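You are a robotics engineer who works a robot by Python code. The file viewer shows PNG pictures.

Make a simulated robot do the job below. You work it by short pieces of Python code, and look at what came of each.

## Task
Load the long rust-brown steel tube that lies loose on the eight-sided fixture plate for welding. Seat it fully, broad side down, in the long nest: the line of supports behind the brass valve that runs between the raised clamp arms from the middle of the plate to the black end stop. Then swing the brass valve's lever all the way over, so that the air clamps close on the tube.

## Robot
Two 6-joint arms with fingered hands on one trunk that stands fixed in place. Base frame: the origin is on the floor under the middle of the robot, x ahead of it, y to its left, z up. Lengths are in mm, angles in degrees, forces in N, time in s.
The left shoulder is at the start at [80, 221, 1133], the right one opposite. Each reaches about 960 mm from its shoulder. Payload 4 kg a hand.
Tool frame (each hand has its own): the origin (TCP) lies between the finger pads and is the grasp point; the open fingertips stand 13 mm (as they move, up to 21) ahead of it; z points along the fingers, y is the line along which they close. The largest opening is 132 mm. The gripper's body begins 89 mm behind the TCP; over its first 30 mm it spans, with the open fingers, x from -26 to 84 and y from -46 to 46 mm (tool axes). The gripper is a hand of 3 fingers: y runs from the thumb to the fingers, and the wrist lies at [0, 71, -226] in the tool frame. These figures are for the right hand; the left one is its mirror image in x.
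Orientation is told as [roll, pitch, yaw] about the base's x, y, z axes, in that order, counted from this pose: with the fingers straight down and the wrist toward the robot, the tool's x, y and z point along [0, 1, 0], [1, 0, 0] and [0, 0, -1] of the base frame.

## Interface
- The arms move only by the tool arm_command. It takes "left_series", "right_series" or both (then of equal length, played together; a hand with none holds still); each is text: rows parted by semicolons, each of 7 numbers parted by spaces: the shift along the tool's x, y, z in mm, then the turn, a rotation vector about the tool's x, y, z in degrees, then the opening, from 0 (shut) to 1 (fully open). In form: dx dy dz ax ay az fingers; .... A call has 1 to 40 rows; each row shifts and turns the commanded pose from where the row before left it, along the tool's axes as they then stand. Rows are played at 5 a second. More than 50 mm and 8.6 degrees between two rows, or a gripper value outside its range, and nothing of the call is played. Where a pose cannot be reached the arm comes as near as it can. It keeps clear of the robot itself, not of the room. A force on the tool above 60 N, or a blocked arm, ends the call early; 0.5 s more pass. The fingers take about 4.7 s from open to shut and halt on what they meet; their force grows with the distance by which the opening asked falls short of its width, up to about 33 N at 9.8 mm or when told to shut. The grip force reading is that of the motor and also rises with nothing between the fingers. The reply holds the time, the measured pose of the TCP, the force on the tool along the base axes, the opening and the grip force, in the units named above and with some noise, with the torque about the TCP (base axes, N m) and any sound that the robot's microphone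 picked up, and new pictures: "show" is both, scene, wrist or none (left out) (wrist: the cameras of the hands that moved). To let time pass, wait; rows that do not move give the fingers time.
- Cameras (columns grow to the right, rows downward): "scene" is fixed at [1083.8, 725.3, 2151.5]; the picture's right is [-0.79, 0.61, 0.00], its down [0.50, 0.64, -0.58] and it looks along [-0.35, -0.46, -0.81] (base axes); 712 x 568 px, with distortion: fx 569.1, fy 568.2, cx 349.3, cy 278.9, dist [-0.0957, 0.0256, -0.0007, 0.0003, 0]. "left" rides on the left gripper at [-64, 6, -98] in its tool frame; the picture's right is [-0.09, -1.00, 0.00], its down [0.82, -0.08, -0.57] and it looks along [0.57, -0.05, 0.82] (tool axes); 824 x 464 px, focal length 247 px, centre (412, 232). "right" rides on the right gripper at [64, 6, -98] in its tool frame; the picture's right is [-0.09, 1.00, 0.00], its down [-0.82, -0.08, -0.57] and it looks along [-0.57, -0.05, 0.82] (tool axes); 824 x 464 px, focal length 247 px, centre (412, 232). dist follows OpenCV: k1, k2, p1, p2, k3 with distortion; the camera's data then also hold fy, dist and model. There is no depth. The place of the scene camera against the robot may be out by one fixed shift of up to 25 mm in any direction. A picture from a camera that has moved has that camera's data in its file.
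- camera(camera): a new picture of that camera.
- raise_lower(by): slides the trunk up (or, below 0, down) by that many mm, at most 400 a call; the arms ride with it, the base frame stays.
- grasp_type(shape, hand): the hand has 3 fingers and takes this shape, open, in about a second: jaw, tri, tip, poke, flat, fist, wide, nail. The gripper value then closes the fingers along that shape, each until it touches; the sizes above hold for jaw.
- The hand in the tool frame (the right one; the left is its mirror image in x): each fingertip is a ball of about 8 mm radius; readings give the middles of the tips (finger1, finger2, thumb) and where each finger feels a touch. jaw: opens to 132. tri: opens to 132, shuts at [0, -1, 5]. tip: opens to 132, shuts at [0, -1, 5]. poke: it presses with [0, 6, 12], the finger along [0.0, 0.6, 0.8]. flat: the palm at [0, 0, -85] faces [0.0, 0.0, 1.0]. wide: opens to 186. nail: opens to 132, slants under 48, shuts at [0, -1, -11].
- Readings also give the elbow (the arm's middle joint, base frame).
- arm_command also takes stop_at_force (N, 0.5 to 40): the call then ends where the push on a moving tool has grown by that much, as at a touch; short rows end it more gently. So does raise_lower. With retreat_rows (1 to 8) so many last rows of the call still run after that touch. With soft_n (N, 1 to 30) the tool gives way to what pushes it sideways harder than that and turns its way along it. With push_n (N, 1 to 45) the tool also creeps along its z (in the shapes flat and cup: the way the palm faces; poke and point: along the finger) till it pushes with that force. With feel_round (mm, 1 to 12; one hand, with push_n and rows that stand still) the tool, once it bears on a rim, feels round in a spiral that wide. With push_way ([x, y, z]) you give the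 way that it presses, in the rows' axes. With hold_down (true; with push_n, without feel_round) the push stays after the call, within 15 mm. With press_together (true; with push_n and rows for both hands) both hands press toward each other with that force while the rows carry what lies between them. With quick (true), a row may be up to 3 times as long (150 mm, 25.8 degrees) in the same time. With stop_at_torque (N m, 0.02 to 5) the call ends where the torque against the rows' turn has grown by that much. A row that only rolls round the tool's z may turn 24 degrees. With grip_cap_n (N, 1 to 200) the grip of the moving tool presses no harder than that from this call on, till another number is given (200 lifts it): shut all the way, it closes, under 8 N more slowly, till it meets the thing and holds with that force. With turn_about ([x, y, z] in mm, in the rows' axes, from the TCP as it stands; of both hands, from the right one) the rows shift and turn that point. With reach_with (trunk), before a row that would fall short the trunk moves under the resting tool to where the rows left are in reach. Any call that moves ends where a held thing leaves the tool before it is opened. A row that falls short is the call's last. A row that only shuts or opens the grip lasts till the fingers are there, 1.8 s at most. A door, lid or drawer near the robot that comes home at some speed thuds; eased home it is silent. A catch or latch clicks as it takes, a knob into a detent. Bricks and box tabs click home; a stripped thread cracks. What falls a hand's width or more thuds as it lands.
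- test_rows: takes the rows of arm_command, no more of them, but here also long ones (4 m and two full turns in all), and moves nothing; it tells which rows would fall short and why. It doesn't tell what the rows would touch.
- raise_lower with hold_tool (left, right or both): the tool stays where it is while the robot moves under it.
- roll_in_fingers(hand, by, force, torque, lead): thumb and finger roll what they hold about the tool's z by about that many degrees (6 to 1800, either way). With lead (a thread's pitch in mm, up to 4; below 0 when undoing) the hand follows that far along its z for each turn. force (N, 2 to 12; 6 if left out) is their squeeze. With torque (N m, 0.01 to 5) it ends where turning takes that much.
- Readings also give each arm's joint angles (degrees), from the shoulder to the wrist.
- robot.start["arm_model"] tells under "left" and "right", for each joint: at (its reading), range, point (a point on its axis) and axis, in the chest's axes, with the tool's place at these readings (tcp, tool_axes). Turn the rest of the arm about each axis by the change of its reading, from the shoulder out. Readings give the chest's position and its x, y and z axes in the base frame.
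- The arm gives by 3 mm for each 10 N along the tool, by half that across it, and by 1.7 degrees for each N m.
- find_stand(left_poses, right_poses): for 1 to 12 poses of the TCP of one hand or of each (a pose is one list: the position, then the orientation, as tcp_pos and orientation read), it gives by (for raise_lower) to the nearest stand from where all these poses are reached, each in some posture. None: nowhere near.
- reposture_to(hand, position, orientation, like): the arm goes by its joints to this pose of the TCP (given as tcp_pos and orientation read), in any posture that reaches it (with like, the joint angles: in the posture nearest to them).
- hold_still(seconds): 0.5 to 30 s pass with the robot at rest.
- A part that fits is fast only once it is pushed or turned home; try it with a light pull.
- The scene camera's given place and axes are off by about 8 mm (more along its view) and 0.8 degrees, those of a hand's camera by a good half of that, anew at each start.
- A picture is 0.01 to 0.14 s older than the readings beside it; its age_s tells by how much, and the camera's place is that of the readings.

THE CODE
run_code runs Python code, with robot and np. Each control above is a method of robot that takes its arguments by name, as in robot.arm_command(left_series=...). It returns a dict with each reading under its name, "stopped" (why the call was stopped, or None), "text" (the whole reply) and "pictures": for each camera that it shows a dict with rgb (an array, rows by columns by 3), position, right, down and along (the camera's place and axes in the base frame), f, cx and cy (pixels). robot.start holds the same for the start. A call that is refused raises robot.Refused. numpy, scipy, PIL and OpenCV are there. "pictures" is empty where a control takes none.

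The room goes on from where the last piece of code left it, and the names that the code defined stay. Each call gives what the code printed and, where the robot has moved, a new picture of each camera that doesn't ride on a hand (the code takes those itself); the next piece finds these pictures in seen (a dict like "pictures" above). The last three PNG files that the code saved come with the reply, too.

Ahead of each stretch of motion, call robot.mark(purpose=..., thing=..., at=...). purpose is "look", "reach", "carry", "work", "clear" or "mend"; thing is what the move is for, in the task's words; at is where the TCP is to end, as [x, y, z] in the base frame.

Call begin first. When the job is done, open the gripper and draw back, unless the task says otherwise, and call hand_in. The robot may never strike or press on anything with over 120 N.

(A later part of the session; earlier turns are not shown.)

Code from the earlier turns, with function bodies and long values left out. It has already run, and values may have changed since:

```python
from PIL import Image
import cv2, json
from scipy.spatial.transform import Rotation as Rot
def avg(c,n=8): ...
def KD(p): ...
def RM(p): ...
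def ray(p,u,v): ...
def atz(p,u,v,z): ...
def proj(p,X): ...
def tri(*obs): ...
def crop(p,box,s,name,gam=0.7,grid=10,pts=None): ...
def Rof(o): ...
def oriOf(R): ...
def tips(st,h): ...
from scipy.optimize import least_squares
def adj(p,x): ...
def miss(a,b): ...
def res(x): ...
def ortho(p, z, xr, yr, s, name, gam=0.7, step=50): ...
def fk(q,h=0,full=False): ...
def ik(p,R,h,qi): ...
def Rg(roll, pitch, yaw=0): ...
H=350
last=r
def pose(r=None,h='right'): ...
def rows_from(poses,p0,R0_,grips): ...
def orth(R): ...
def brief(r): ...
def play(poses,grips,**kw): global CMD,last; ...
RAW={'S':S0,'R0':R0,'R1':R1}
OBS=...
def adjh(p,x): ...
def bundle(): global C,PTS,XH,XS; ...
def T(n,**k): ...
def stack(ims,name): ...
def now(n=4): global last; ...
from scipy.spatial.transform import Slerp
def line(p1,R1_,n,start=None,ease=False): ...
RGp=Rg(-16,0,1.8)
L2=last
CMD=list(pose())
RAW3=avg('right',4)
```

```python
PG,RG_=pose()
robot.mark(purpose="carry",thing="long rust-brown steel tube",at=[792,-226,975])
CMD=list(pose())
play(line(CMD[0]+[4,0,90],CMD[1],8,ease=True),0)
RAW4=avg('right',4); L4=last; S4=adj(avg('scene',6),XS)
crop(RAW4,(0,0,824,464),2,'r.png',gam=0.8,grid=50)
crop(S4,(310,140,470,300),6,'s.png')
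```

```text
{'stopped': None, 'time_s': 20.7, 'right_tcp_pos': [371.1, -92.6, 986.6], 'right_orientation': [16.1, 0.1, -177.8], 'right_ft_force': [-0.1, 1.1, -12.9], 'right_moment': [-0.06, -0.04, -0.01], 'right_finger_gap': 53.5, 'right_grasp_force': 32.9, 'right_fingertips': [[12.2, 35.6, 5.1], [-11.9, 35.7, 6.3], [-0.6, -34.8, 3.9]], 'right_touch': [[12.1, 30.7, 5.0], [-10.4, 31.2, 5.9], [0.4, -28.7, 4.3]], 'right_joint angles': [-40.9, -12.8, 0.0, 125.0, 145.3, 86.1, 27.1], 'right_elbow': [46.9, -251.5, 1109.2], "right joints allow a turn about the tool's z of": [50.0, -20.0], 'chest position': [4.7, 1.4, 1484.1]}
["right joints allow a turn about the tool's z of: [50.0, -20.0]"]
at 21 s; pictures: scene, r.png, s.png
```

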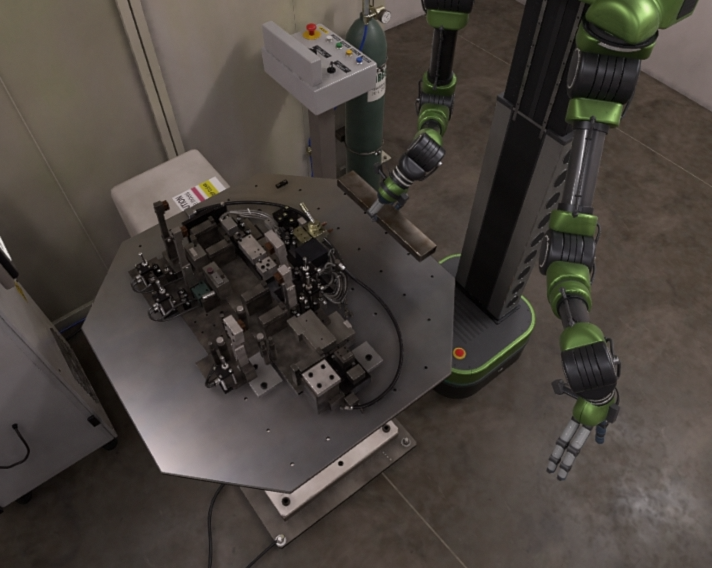

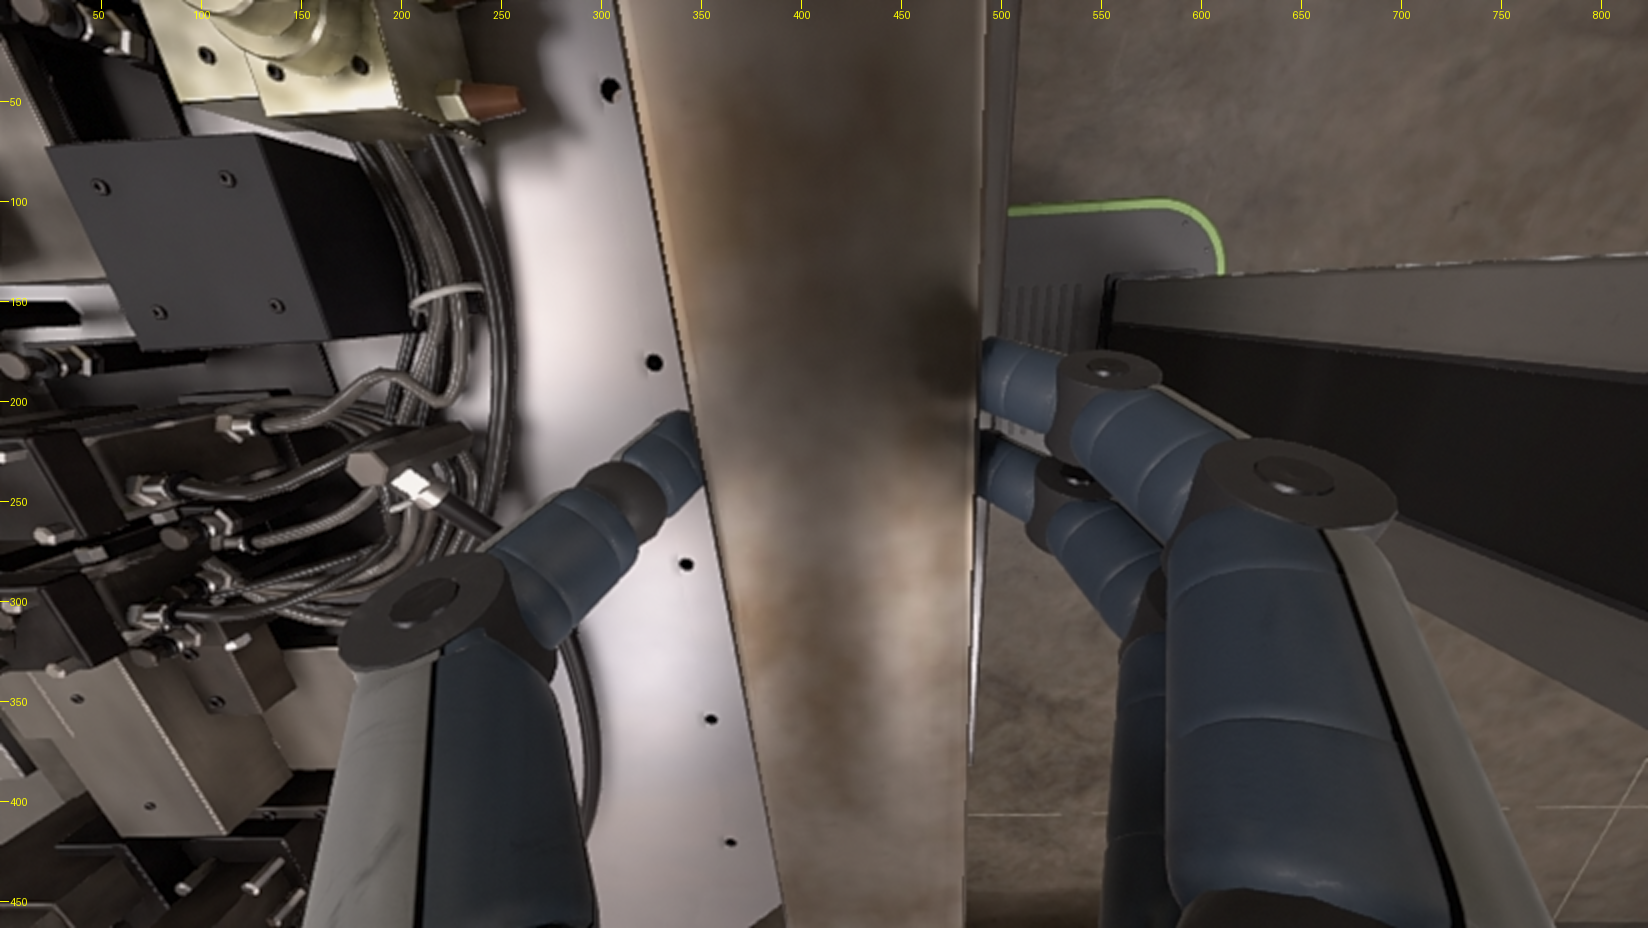

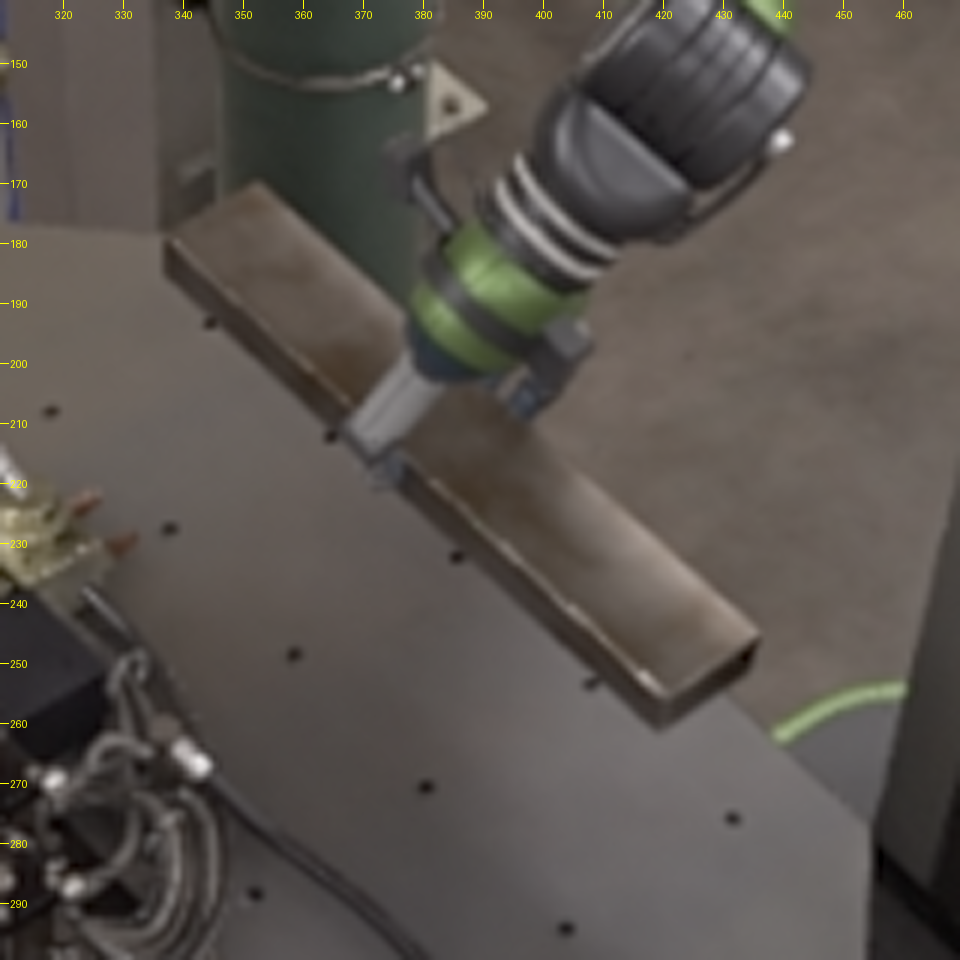

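```python
from scipy.ndimage import gaussian_filter1d, map_coordinates
def edge(p,u0,u1,rows,w=7):
    g=np.sqrt(p['f32']+4); gx=np.abs(gaussian_filter1d(g,0.8,axis=1,order=1)).sum(2)
    gx=np.minimum(gx,3.0)
    vs=np.array(rows,float);best=None
    for a in np.arange(u0-w,u0+w,.25):
        for b in np.arange(u1-w,u1+w,.25):
            s=map_coordinates(gx,[vs,a+(b-a)*vs/463],order=1).mean()
            if best is None or s>best[0]: best=(s,a,b)
    return best[1:]
def tubefit(p,eL,eR,W=56.5):
    c=adjh(p,XH) if 'adj' not in p else p
    ns=[np.cross(ray(c,e[0],0)[1],ray(c,e[1],463)[1]) for e in (eL,eR)]
    d=np.cross(*ns);d/=np.linalg.norm(d);d*=np.sign(d[1])
    ex=np.cross(d,[0,0,1]);ex/=np.linalg.norm(ex);ez=np.cross(ex,d)
    k=[(n@ez)/(n@ex) for n in ns]  # x offset per unit depth
    h=W/abs(k[0]-k[1]); o=np.array(c['position'])+ex*h*(k[0]+k[1])/2-ez*h
    return dict(yaw=round(np.degrees(-d[0]),2),tilt=round(np.degrees(d[2]),2),top=o,h=round(h,1))
rows=list(range(2,462,2))
for p in (RAW3,RAW4):
    eL=edge(p,309,391,rows);eR=edge(p,491,483,rows);print(eL,eR,tubefit(p,eL,eR))
```

```text
(np.float64(311.75), np.float64(387.25)) (np.float64(490.75), np.float64(484.5)) {'yaw': np.float64(1.62), 'tilt': np.float64(1.4), 'top': array([ 366.4, -121.9,  902.8]), 'h': np.float64(96.7)}
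(np.float64(305.5), np.float64(392.5)) (np.float64(492.75), np.float64(480.0)) {'yaw': np.float64(1.77), 'tilt': np.float64(-2.23), 'top': array([ 370.1, -127.6,  994.5]), 'h': np.float64(95.1)}
at 21 s; pictures: none, as the robot has not moved
```

```python
def strips(plist,eL,eR,name):
    ims=[]
    for p in plist:
        for e in (eL,eR):
            v=np.arange(0,464,0.5);du=np.arange(-10,10.01,1/12)
            U=(e[0]+(e[1]-e[0])*v/463)[:,None]+du[None];V=np.repeat(v[:,None],len(du),1)
            a=cv2.remap(p['f32'].astype(np.float32),U.astype(np.float32),V.astype(np.float32),cv2.INTER_CUBIC)
            a=cv2.blur(a,(1,15));a=(np.clip(a/255,0,1)**.6*255).astype(np.uint8)
            for k in range(0,241,24): a[::20,k]=(0,255,255) if k!=120 else (255,0,0); a[1::20,k]=a[::20,k]
            ims+= [a,np.zeros((len(v),10,3),np.uint8)]
    Image.fromarray(np.hstack(ims)).save(name)
strips([RAW3,RAW4],(309,389),(491,483),'r.png')
def tubecorners(x,W=56.5,L=349.5,Hh=28.5):
    R=Rot.from_euler('xz',[x[3],x[4]],degrees=True).as_matrix()
    loc=np.array([[W/2,-L/2,0],[-W/2,-L/2,0],[-W/2,L/2,0],[W/2,L/2,0],[W/2,L/2,-Hh]])
    return x[:3]+loc@R.T
print(proj(C['S'],tubecorners(np.array([366.5,-88,903,0,1.8]))))
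for t in [0,-1,-2,-3]: print(t,proj(S4,tubecorners(np.array([370,-88.7,994.4,t,2.0]))).ravel())
crop(S4,(325,160,445,270),10,'s.png',pts=tubecorners(np.array([370,-88.7,994.4,-2,2.0])))
```

```text
[[338.7 201.5]
 [353.3 192.8]
 [433.8 263.5]
 [418.7 274. ]
 [417.8 280.2]]
0 [336.6 179.8 351.9 171.1 436.6 242.6 420.9 253.4 419.9 260.2]
-1 [336.6 179.1 351.9 170.3 436.4 243.4 420.7 254.1 419.6 260.8]
-2 [336.6 178.3 351.9 169.5 436.3 244.1 420.6 254.8 419.4 261.3]
-3 [336.6 177.5 351.9 168.8 436.1 244.8 420.5 255.5 419.1 261.9]
at 21 s; pictures: r.png, s.png
```

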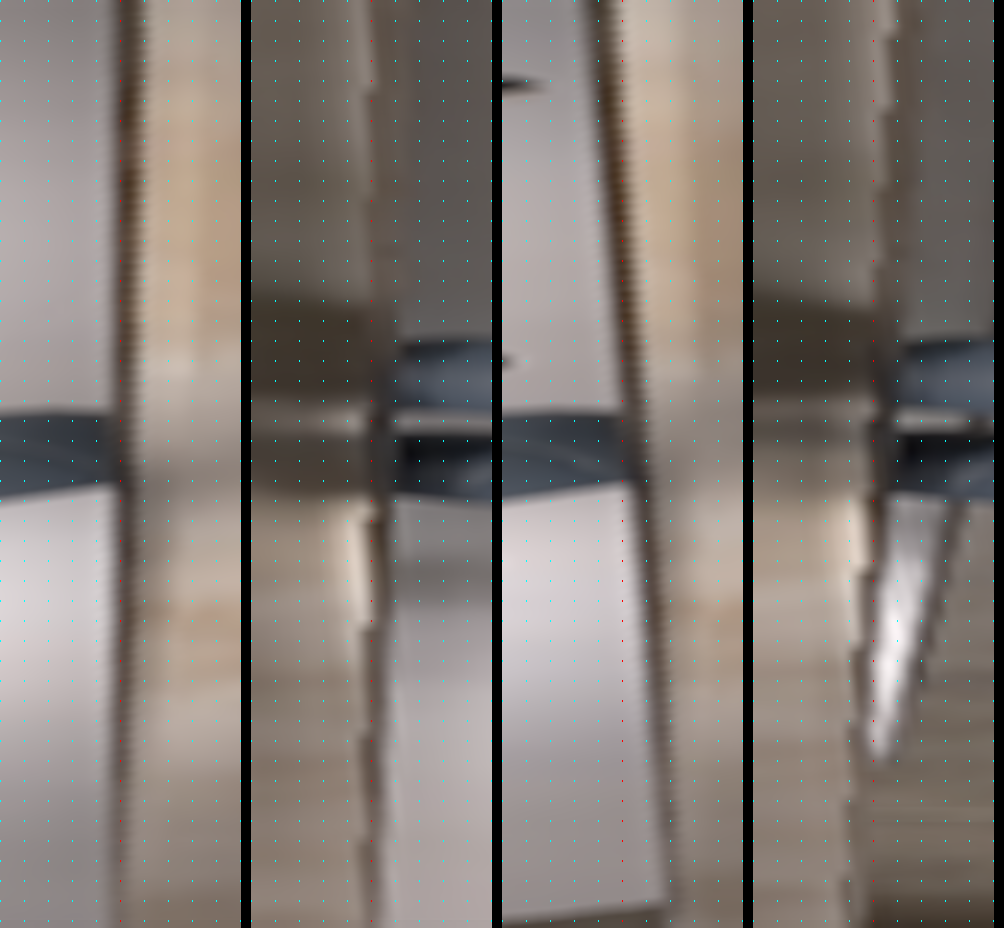

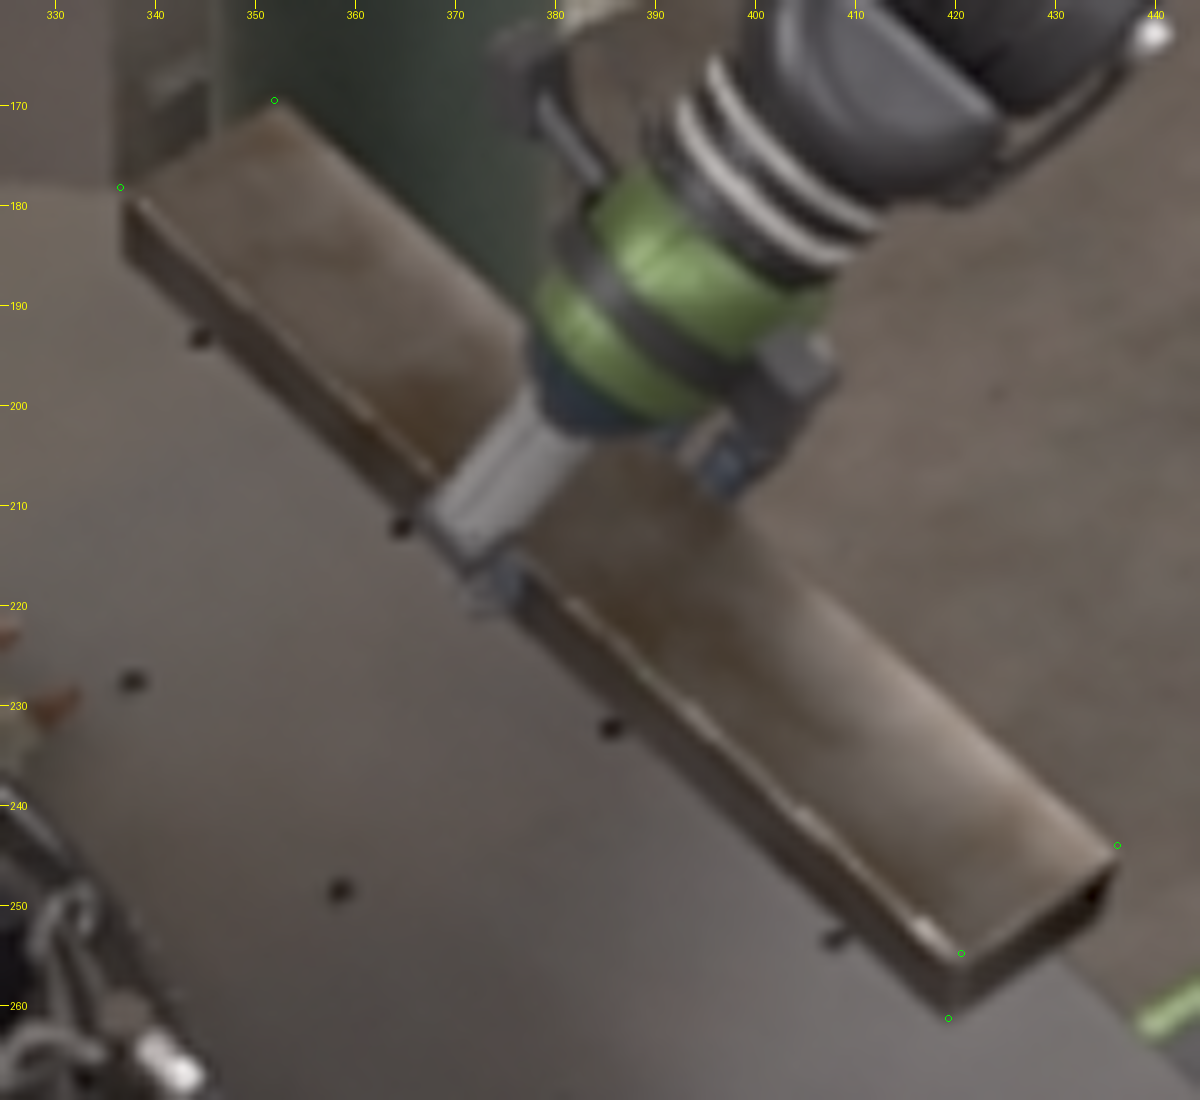

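```python
from scipy.interpolate import PchipInterpolator
def spline(wps,n,start=None):
    p0,R0_=start or CMD
    P_=np.array([p0]+[w[0] for w in wps],float);Rs=[R0_]+[w[1] for w in wps]
    s=np.r_[0,np.cumsum(np.linalg.norm(np.diff(P_,axis=0),axis=1))];s/=s[-1]
    f=PchipInterpolator(s,P_);sl=Slerp(s,Rot.from_matrix(Rs))
    ts=np.linspace(0,1,n+1)[1:];ts=np.clip(0.4*ts+0.6*(1-np.cos(np.pi*ts))/2,0,1)
    return [(f(t),sl(t).as_matrix()) for t in ts]
CMD=list(pose())
pl=spline([((440,-112,1085),Rg(-16,0,1.8)),((600,-155,1172),Rg(-16,0,1)),((750,-192,1178),Rg(-16,0,.4)),((795,-205,1145),Rg(-16,0,.3)),((797,-216,1060),Rg(-16,0,.3))],30)
t=robot.test_rows(right_series=rows_from(pl,*CMD,0))['text'];print(t)
J=np.array([ik(p,R,H,[-10,30,0,80,160,55,10])[0] for p,R in pl]);print(J.min(0),J.max(0))
if t.startswith('every'):
    robot.mark(purpose="carry",thing="long rust-brown steel tube",at=[792,-226,975])
    play(pl,0)
    RAW['R5']=avg('right',6); L5=last; S5=adj(avg('scene',8),XS)
    crop(RAW['R5'],(0,0,824,464),2,'r.png',gam=0.7,grid=50)
    crop(S5,(140,120,340,340),6,'s.png')
```

```text
every row is in reach
right fingertips at the last pose, as now bent (base frame): [[761.0, -230.0, 1057.0], [761.0, -207.0, 1050.0], [832.0, -218.0, 1055.0]]
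[-40.2 -11.6   0.   50.1 145.6  59.8  -2.1] [ -5.9  50.9   0.  129.  162.6 100.9  25.6]
{'stopped': None, 'time_s': 28.2, 'right_tcp_pos': [797.3, -216.7, 1058.9], 'right_orientation': [16.1, 0.1, 180.0], 'right_ft_force': [-0.5, 0.7, -13.3], 'right_moment': [-0.06, -0.03, 0.0], 'right_finger_gap': 53.5, 'right_grasp_force': 33.3, 'right_fingertips': [[12.2, 35.6, 5.1], [-11.9, 35.7, 6.3], [-0.6, -34.8, 3.9]], 'right_touch': [[11.9, 31.3, 5.1], [-11.5, 31.1, 5.7], [-0.2, -29.2, 3.9]], 'right_joint angles': [-5.9, 46.9, 0.0, 53.6, 161.5, 61.3, 3.2], 'right_elbow': [378.6, -191.2, 1256.3], "right joints allow a turn about the tool's z of": [50.0, 0.0], 'chest position': [6.7, 0.9, 1482.3]}
["right joints allow a turn about the tool's z of: [50.0, 0.0]"]
at 28 s; pictures: scene, r.png, s.png
```

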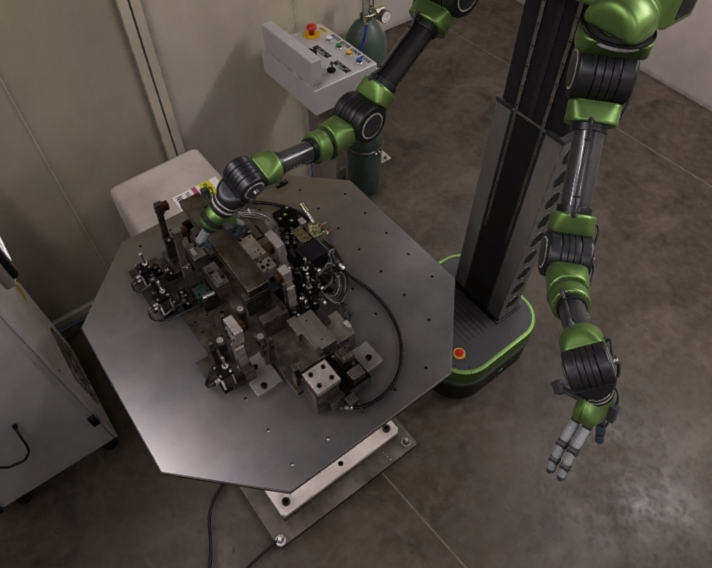

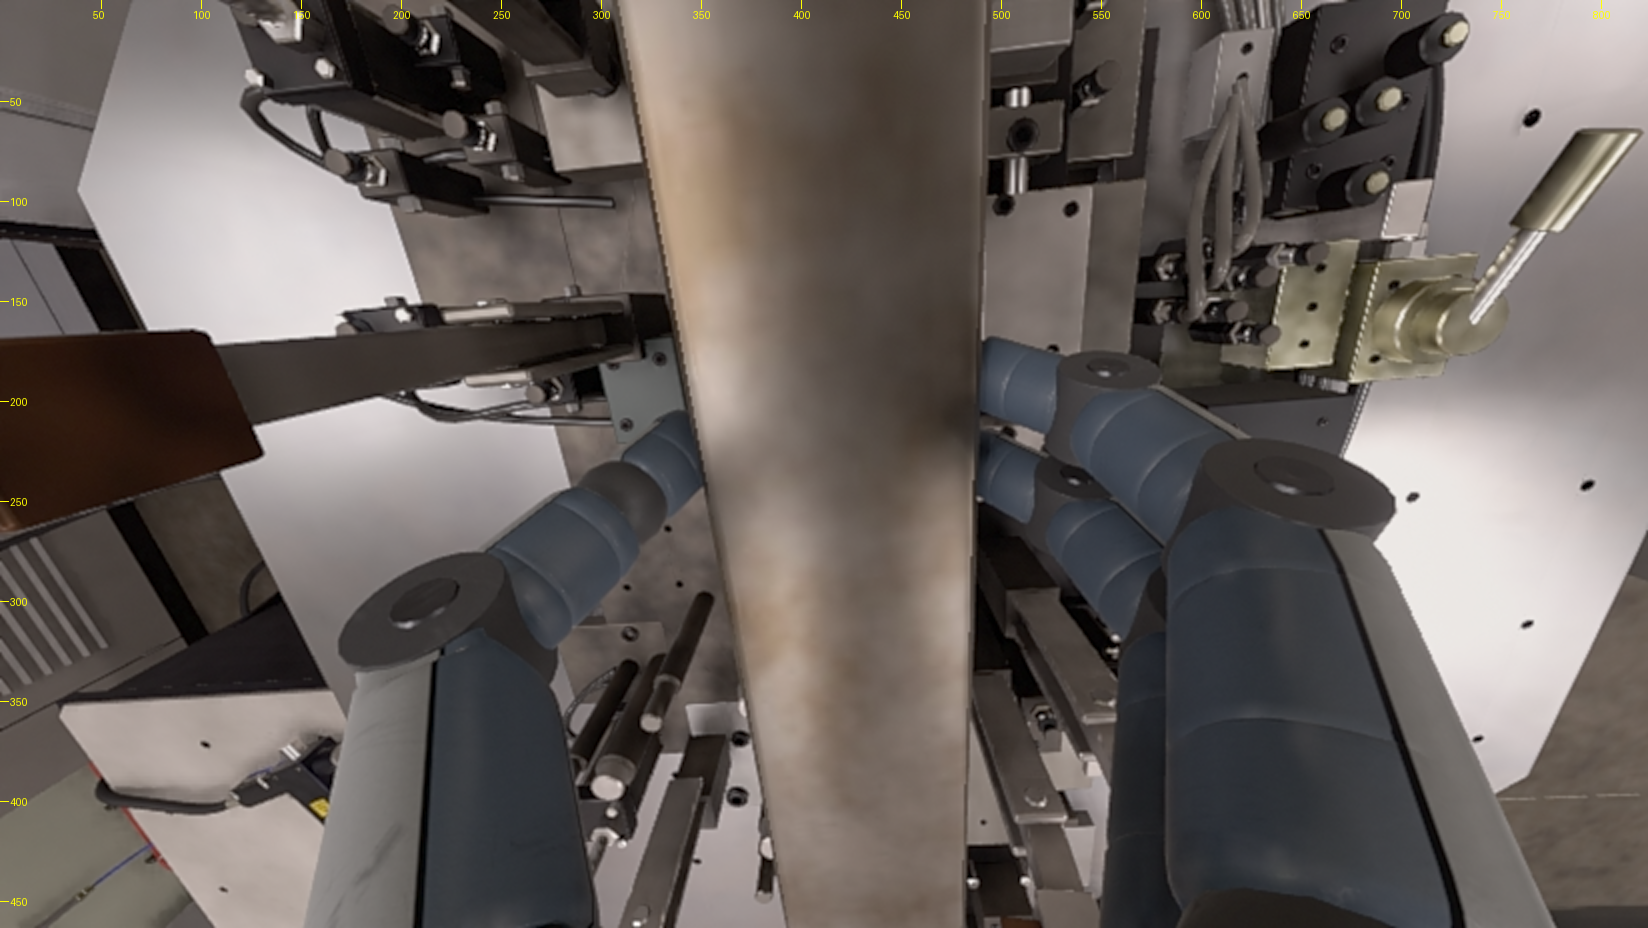

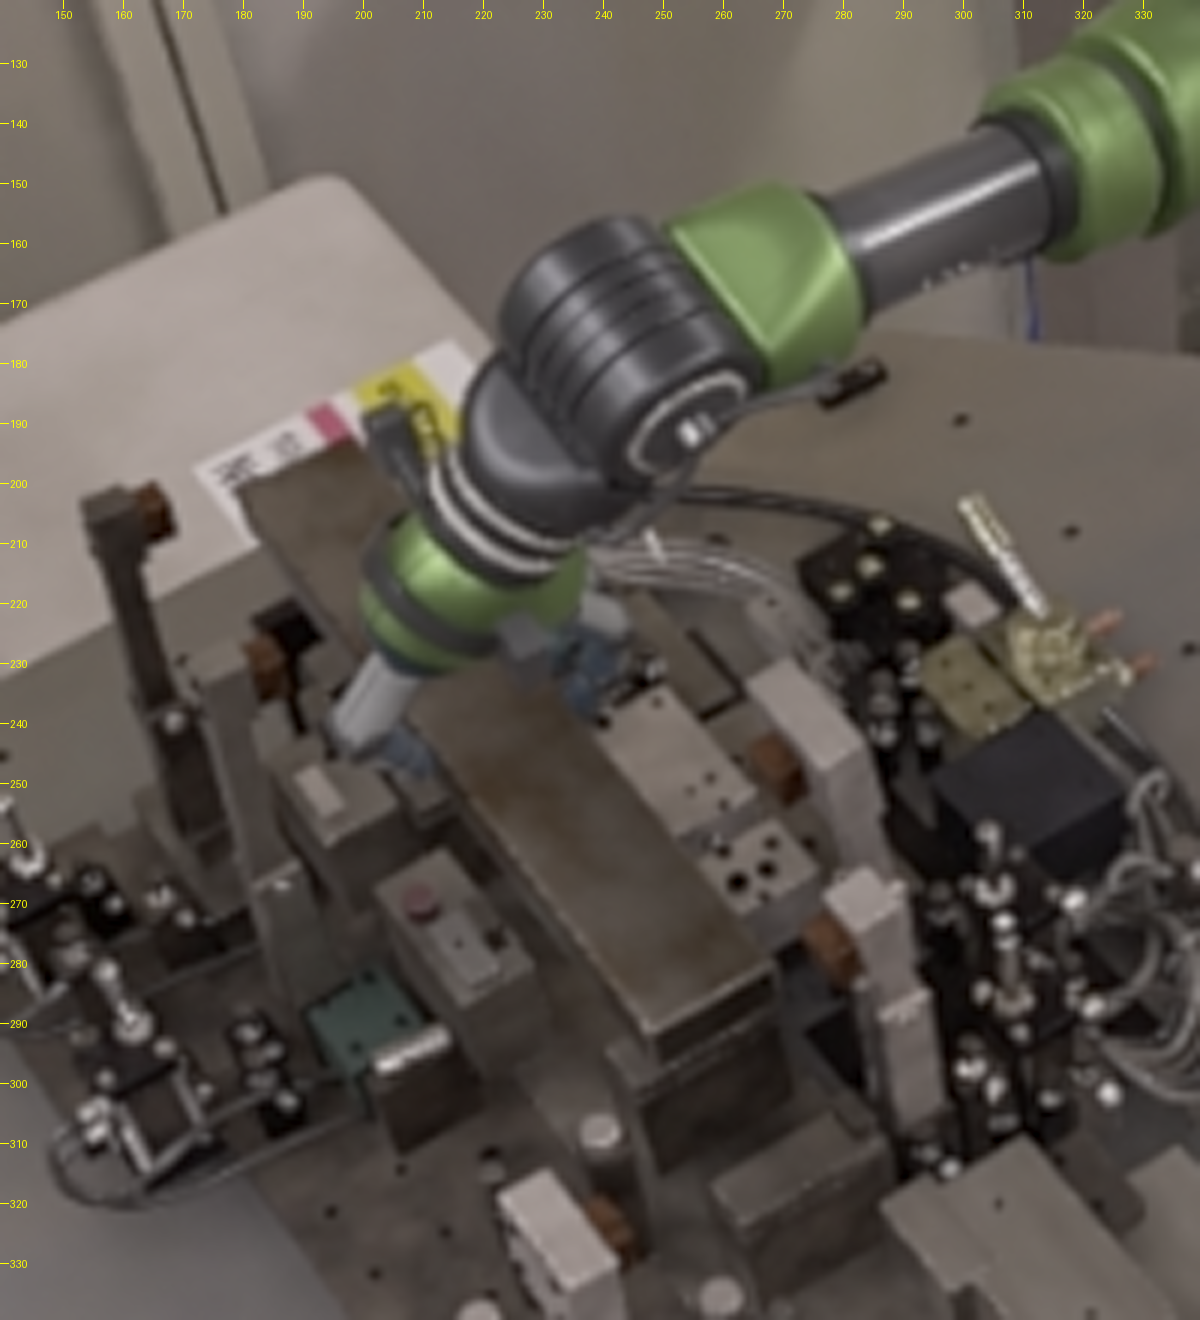

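```python
for n,uv in dict(w3=(535,104),b1=(651.7,171.3),b2=(655.7,153),b3=(659.7,133.5),k1=(727.5,17),k2=(694,48.8),k3=(667,59.2),k4=(688.5,91),hC=(793.3,242.2),hD=(763.2,311.8),hE=(738.3,368.8)).items():
    print(n,proj(adjh(RAW['R5'],XH),PTS[n]),uv); OBS[n]['R5']=uv
bundle()
T('padD a',R5=(103,165),S=(187,231));T('padD b',R5=(131,227),S=(187.7,235.5))
eL=edge(RAW['R5'],305,393,rows,4);eR=edge(RAW['R5'],493,481,rows,4);print(eL,eR,tubefit(RAW['R5'],eL,eR))
strips([RAW4,RAW['R5']],(309,389),(491,483),'r.png')
crop(C['S'],(170,205,240,290),14,'s.png',gam=0.55,grid=5)
obs=np.array([(178.8,200.5),(197.5,191.5),(268.5,279.5),(248,291.5),(249.7,298.7)])
s=least_squares(lambda x:np.r_[(proj(C['S'],tubecorners(x))-obs).ravel(),(x[2]-1066.7)],[797,-212,1066.7,-2,0]);print(s.x,s.fun)
print(C['R5']['position'],adjh(RAW['R5'],XH)['position'])
```

```text
w3 [[534.8 103.6]] (535, 104)
b1 [[652.4 170.9]] (651.7, 171.3)
b2 [[656.3 152.6]] (655.7, 153)
b3 [[659.9 133. ]] (659.7, 133.5)
k1 [[727.3  15.5]] (727.5, 17)
k2 [[694.8  48.6]] (694, 48.8)
k3 [[666.6  58.1]] (667, 59.2)
k4 [[685.7  89.5]] (688.5, 91)
hC [[706.3 247.5]] (793.3, 242.2)
hD [[684.7 315.3]] (763.2, 311.8)
hE [[666.6 371.3]] (738.3, 368.8)
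cost 287.33462830560165 [-2.33, -20.07, -9.33, -0.55, -0.15, 0.35] [0.4, -2.59, 5.74, 0.05, -0.03, 0.1]
hA [ 449.8 -198.3  876.5] 0.3 | hB [ 450.3 -296.6  878.3] 0.1 | b1 [ 564.5 -203.3  905. ] 1.4 | b2 [ 564.  -220.7  905.9] 1.1 | b3 [ 563.5 -238.4  906.6] 0.9 | v1 [ 508.7 -195.   916.5] 0.2 | v2 [ 508.4 -228.5  916.2] 0.1 | w1 [ 701.  -216.9  948.6] 0.2 | w2 [ 712.7 -216.6  948.1] 0.2 | w3 [ 695.3 -278.4  944.4] 4.7 | p1 [ 672.  -194.6  897.1] 0.1 | f1 [ 722.4 -161.9  945.3] 0.1 | f2 [ 708.3 -160.7  945.1] 0.1 | f3 [ 698.3 -172.1  944.9] 0.1 | g1 [719.8  32.1 922.4] 0.3 | g2 [719.6  99.9 922.6] 0.1 | k1 [ 544.2 -317.6  927.3] 1.0 | k2 [ 563.2 -300.4  925.5] 0.1 | k3 [ 582.7 -296.4  925.4] 0.4 | k4 [ 561.  -270.2  924.5] 0.9 | pink [ 843.2 -229.2  960.3] 0.2 | B1 [814.  195.6 995.4] 0.3 | B2 [780.1 195.6 994.5] 0.3 | hC [ 429.  -102.   921.4] 14.0 | hD [430.6 -21.6 916.5] 17.2 | hE [432.   63.6 912. ] 19.8 | hF [548.8  -1.5 875.7] 1.1 | tc [388.6  88.5 900.7] 0.9 | 
padD a [ 860.3 -261.3 1104.3] [7.5, 7.5]
padD b [ 865.5 -247.2 1102.2] [6.2, 6.2]
(np.float64(308.5), np.float64(394.75)) (np.float64(495.5), np.float64(481.75)) {'yaw': np.float64(-0.5), 'tilt': np.float64(-2.38), 'top': array([ 792.7, -255.2, 1069.7]), 'h': np.float64(95.3)}
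[ 793.5 -212.2 1066.7   -2.5   -0.3] [-0.2  0.3  0.2 -0.2  0.1  0.3  0.   0.2 -0.1 -0.5  0. ]
[ 791.  -258.7 1165.3] [ 790.5 -251.2 1164.9]
at 28 s; pictures: r.png, s.png
```

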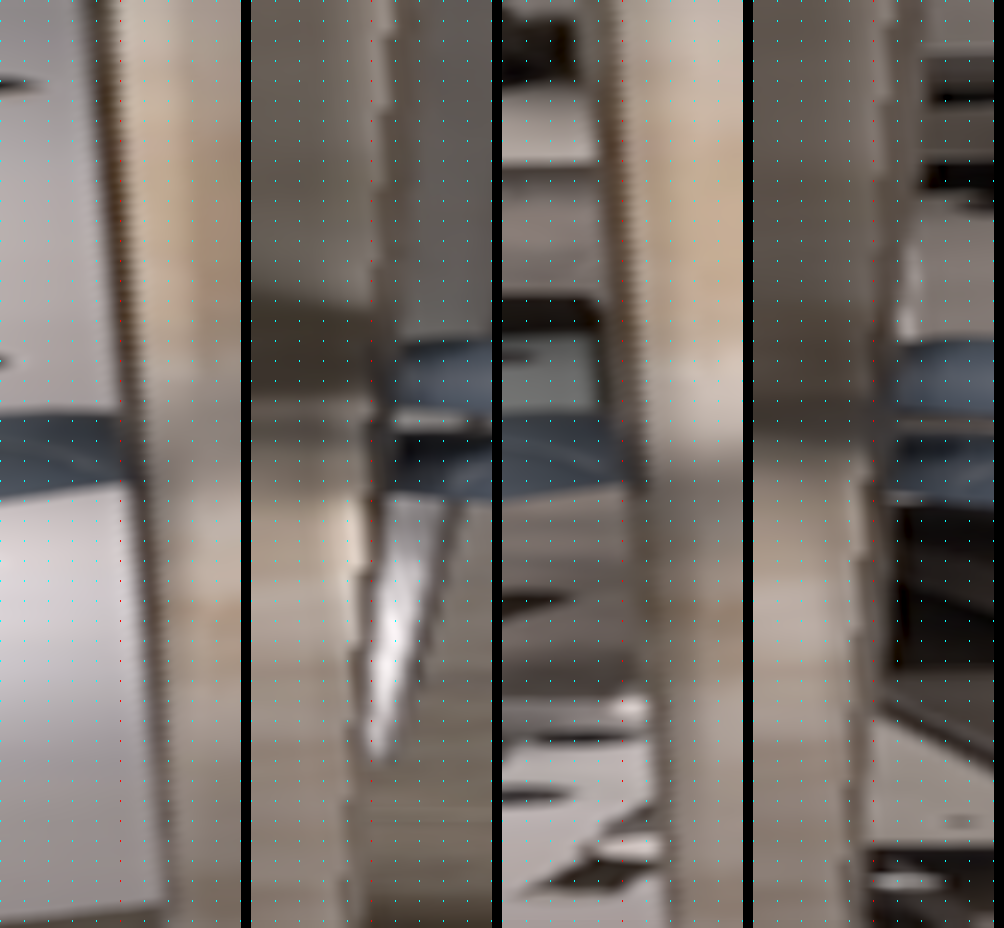

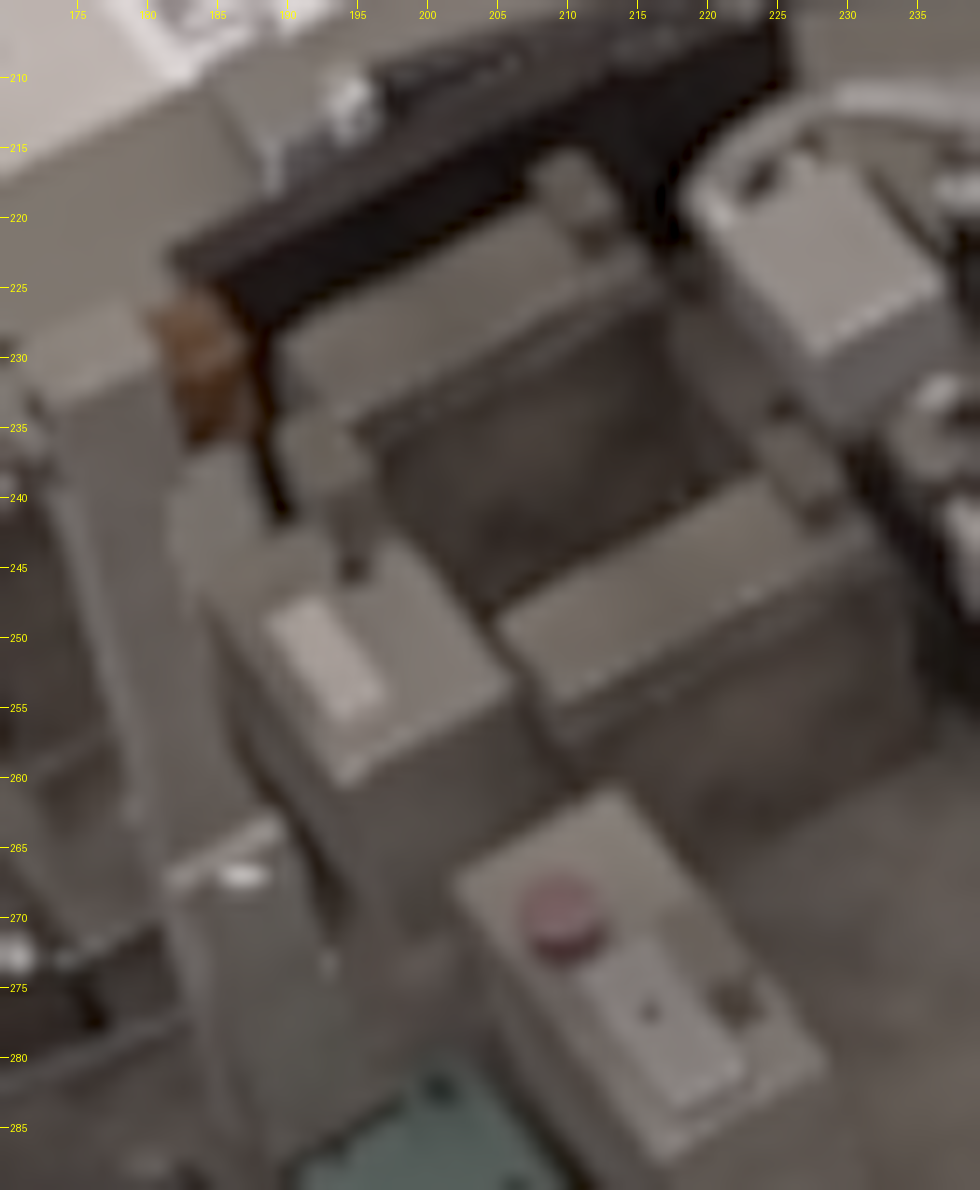

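```python
OBS['hC']['R5']=(706,248);del OBS['hD']['R5'];del OBS['hE']['R5']
OBS['hB']['R5']=(765.7,58.5)
OBS['gr1']=dict(R5=(313,212),S=(198.8,294.3));OBS['gr2']=dict(R5=(329.3,179),S=(200.9,282.3))
bundle()
eL=(305.5,392.5);eR=(495,482.5)
c5=dict(C['R5']);c5['adj']=1
print(tubefit(c5,eL,eR,W=57))
s=least_squares(lambda x:np.r_[(proj(C['S'],tubecorners(x))-obs).ravel(),(x[2]-1066.7)],[797,-212,1066.7,-2,0]);print(s.x,s.fun)
print(C['R5']['position'],adjh(RAW['R5'],XH)['position'])
T('padD a',R5=(103,165),S=(185.3,230));T('padD b',R5=(131,227),S=(188,234))
T('lug1 top',S=(210.3,218),R1=(335.7,141.5));T('lug2 top',S=(226.3,237),R1=(357,185.5));T('lug3 top',S=(262.3,282),R1=(402.5,280.3))
T('farlug2 top',S=(220,273),R1=(353.3,244.7));T('farlug1 top',S=(192.5,237),R1=(322,168))
T('stop top far +y',S=(183.7,225.5),R1=(310,151.5));T('stop top far -y',S=(181.3,222.7),R1=(307.3,148))
crop(C['R1'],(335,220,425,295),14,'r.png',gam=0.7,grid=5)
crop(C['R1'],(300,110,385,210),12,'r2.png',gam=0.5,grid=5)
```

```text
cost 8.719864713843334 [-3.19, -14.88, -10.16, -0.71, -0.19, 0.48] [-0.47, 0.22, 7.41, 0.18, 0.14, -0.0]
hA [ 450.  -199.9  875.4] 0.1 | hB [ 450.2 -299.6  875.1] 0.2 | b1 [ 563.5 -205.3  907.5] 0.3 | b2 [ 563.5 -222.7  907.5] 0.1 | b3 [ 563.6 -240.3  907.4] 0.1 | v1 [ 509.3 -196.5  915.4] 0.0 | v2 [ 509.  -230.2  915.3] 0.1 | w1 [ 702.6 -218.1  947.8] 0.1 | w2 [ 714.3 -217.7  947.4] 0.2 | w3 [ 698.8 -272.1  947.6] 0.1 | p1 [ 672.8 -195.8  896.9] 0.0 | f1 [ 723.8 -162.6  944.4] 0.0 | f2 [ 709.7 -161.3  944.2] 0.0 | f3 [ 699.7 -172.8  944. ] 0.1 | g1 [720.6  32.4 920.9] 0.2 | g2 [720.3  99.9 921.1] 0.2 | k1 [ 545.3 -322.4  923. ] 0.2 | k2 [ 564.6 -303.3  922.7] 0.3 | k3 [ 584.4 -298.1  922.9] 0.1 | k4 [ 561.7 -272.9  923.3] 0.4 | pink [ 844.9 -230.   959.5] 0.3 | B1 [814.9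 195.7 993.3] 0.1 | B2 [780.9 195.7 992.5] 0.1 | hC [ 449.3 -100.3  874.5] 0.2 | hD [449.2  -0.4 874.3] 0.1 | hE [449.4  99.6 874. ] 0.2 | hF [549.3  -1.1 875. ] 0.3 | tc [389.4  87.  903.1] 0.2 | gr1 [ 900.2 -197.5  930. ] 0.1 | gr2 [ 877.4 -227.8  930.8] 0.1 | 
{'yaw': np.float64(-0.29), 'tilt': np.float64(-2.04), 'top': array([ 794.2, -251.6, 1069.9]), 'h': np.float64(94.6)}
[ 795.1 -211.8 1066.7   -2.7   -0.1] [-0.2  0.3  0.2 -0.2  0.   0.3  0.   0.2 -0.1 -0.5  0. ]
[ 791.8 -248.2 1164.4] [ 791.7 -248.1 1164.3]
padD a [ 862.7 -251.3 1109.3] [0.7, 0.7]
padD b [ 863.4 -236.5 1108.9] [0.5, 0.5]
lug1 top [ 756.5 -379.6  968.2] [0.4, 0.4]
lug2 top [ 755.5 -290.2  968.8] [0.6, 0.6]
lug3 top [ 756.8 -103.4  966.9] [0.6, 0.6]
farlug2 top [ 829.9 -199.6  966.1] [2.6, 2.6]
farlug1 top [ 826.7 -364.6  956.5] [3.9, 3.9]
stop top far +y [ 828.8 -404.4  966.9] [1.1, 1.1]
stop top far -y [ 829.9 -413.8  969.3] [0.2, 0.2]
at 28 s; pictures: r.png, r2.png
```

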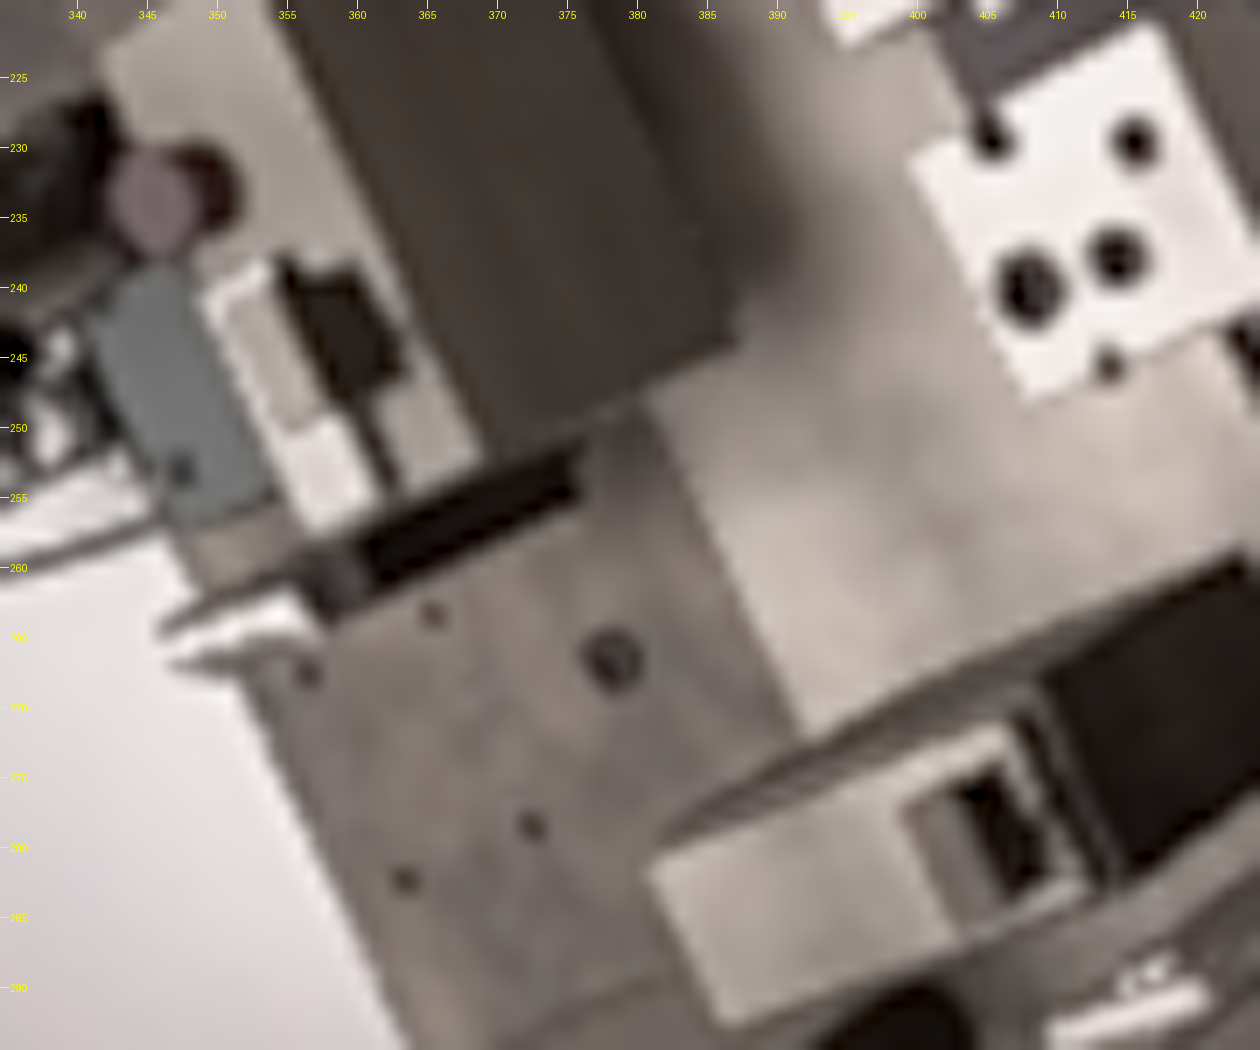

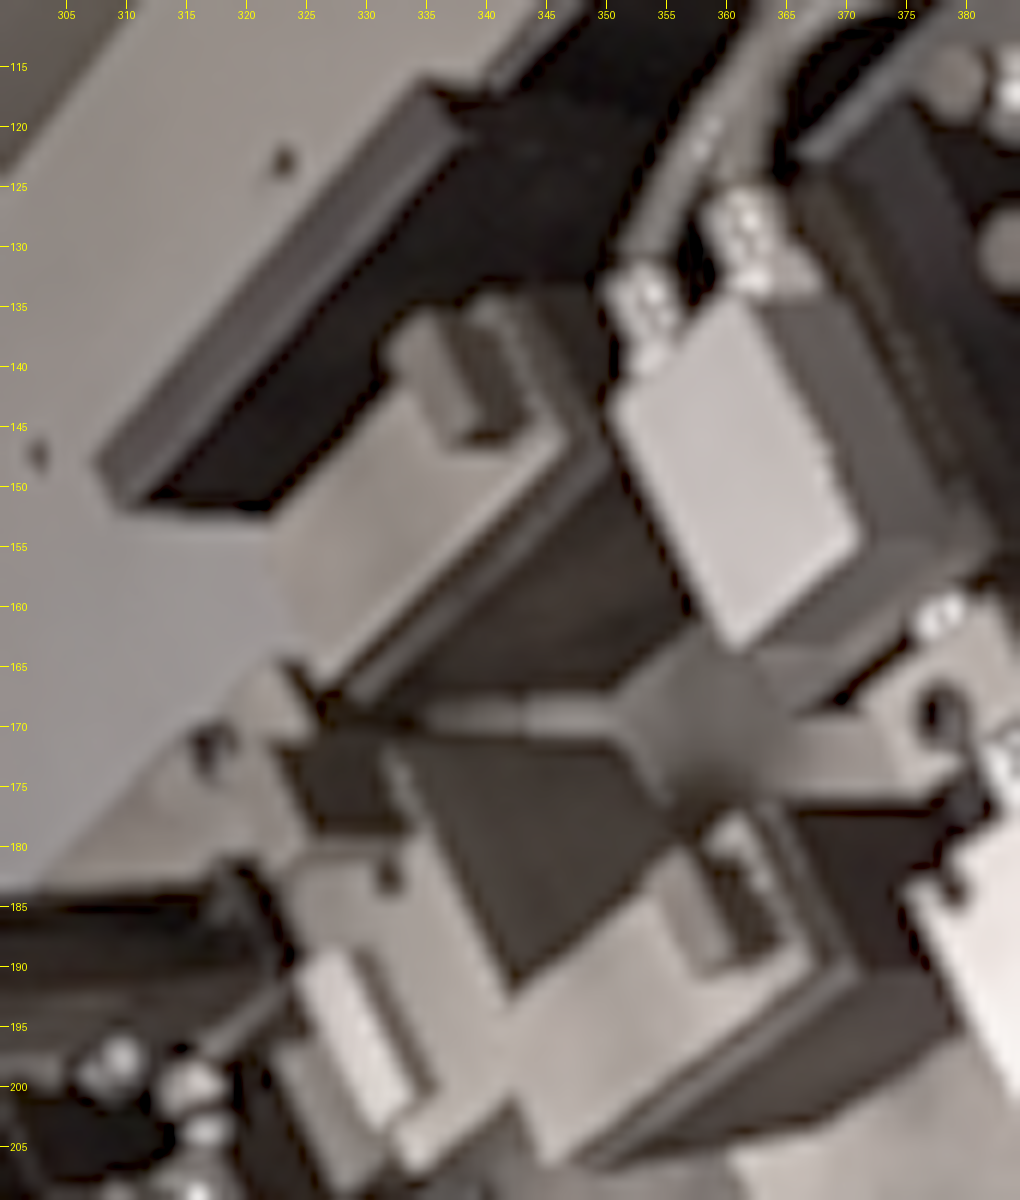

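```python
for uv,z in [((398.7,277.7),967.5),((403,287),967.5),((353.3,183),967.5),((357.7,191.3),967.5),((331.5,139),967.5),((336.5,147),967.5),((354.5,240),967.5),((358,248.3),967.5),((360,238.7),949.7),((363.7,246.3),949.7),((322,171.5),967.5),((325.5,179),967.5),((338.5,121),968),((310,152),968)]: print(atz(C['R1'],*uv,z))
CMD=[np.array([797,-216.5,1059.3]),pose()[1]]
pl=line([794.3,-227.5,996],Rg(-14,0,0.3),9,ease=True)
t=robot.test_rows(right_series=rows_from(pl,*CMD,0))['text'];print(t)
print([ik(p,R,H,[-10,30,0,80,160,55,10])[0][4].round(1) for p,R in pl])
robot.mark(purpose="carry",thing="long rust-brown steel tube",at=[794,-228,975])
play(pl,0,stop_at_force=10)
RAW['R6']=avg('right',6); L6=last; S6=adj(avg('scene',8),XS)
crop(RAW['R6'],(0,0,824,464),2,'r.png',gam=0.7,grid=50)
crop(S6,(160,170,320,340),7,'s.png')
```

```text
[ 761.2 -109.8  967.5]
[761.5 -91.7 967.5]
[ 761.6 -298.1  967.5]
[ 760.6 -280.9  967.5]
[ 763.3 -389.1  967.5]
[ 760.7 -370.9  967.5]
[ 822.1 -208.3  967.5]
[ 823.2 -191.   967.5]
[ 825.6 -207.7  949.7]
[ 825.3 -190.8  949.7]
[ 822.5 -357.   967.5]
[ 822.6 -340.6  967.5]
[ 729.9 -402.2  968. ]
[ 829.1 -404.2  968. ]
every row is in reach
right fingertips at the last pose, as now bent (base frame): [[758.0, -241.0, 994.0], [758.0, -218.0, 987.0], [829.0, -229.0, 992.0]]
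[np.float64(161.3), np.float64(161.5), np.float64(161.7), np.float64(161.9), np.float64(162.0), np.float64(162.2), np.float64(162.3), np.float64(162.4), np.float64(162.5)]
{'stopped': None, 'time_s': 31.2, 'right_tcp_pos': [793.8, -227.8, 995.6], 'right_orientation': [14.0, -0.3, -179.6], 'right_ft_force': [-0.8, -0.3, -12.5], 'right_moment': [-0.07, 0.0, 0.02], 'right_finger_gap': 53.5, 'right_grasp_force': 33.2, 'right_fingertips': [[12.2, 35.6, 5.1], [-12.5, 34.9, 5.2], [-0.6, -34.8, 3.9]], 'right_touch': [[11.7, 30.7, 5.5], [-11.5, 30.9, 5.7], [0.1, -30.0, 3.2]], 'right_joint angles': [-4.1, 46.4, 0.0, 44.3, 163.2, 51.7, 4.4], 'right_elbow': [377.7, -202.1, 1251.1], "right joints allow a turn about the tool's z of": [40.0, 0.0], 'chest position': [6.7, 0.8, 1482.3]}
["right joints allow a turn about the tool's z of: [40.0, 0.0]"]
at 31 s; pictures: scene, r.png, s.png
```

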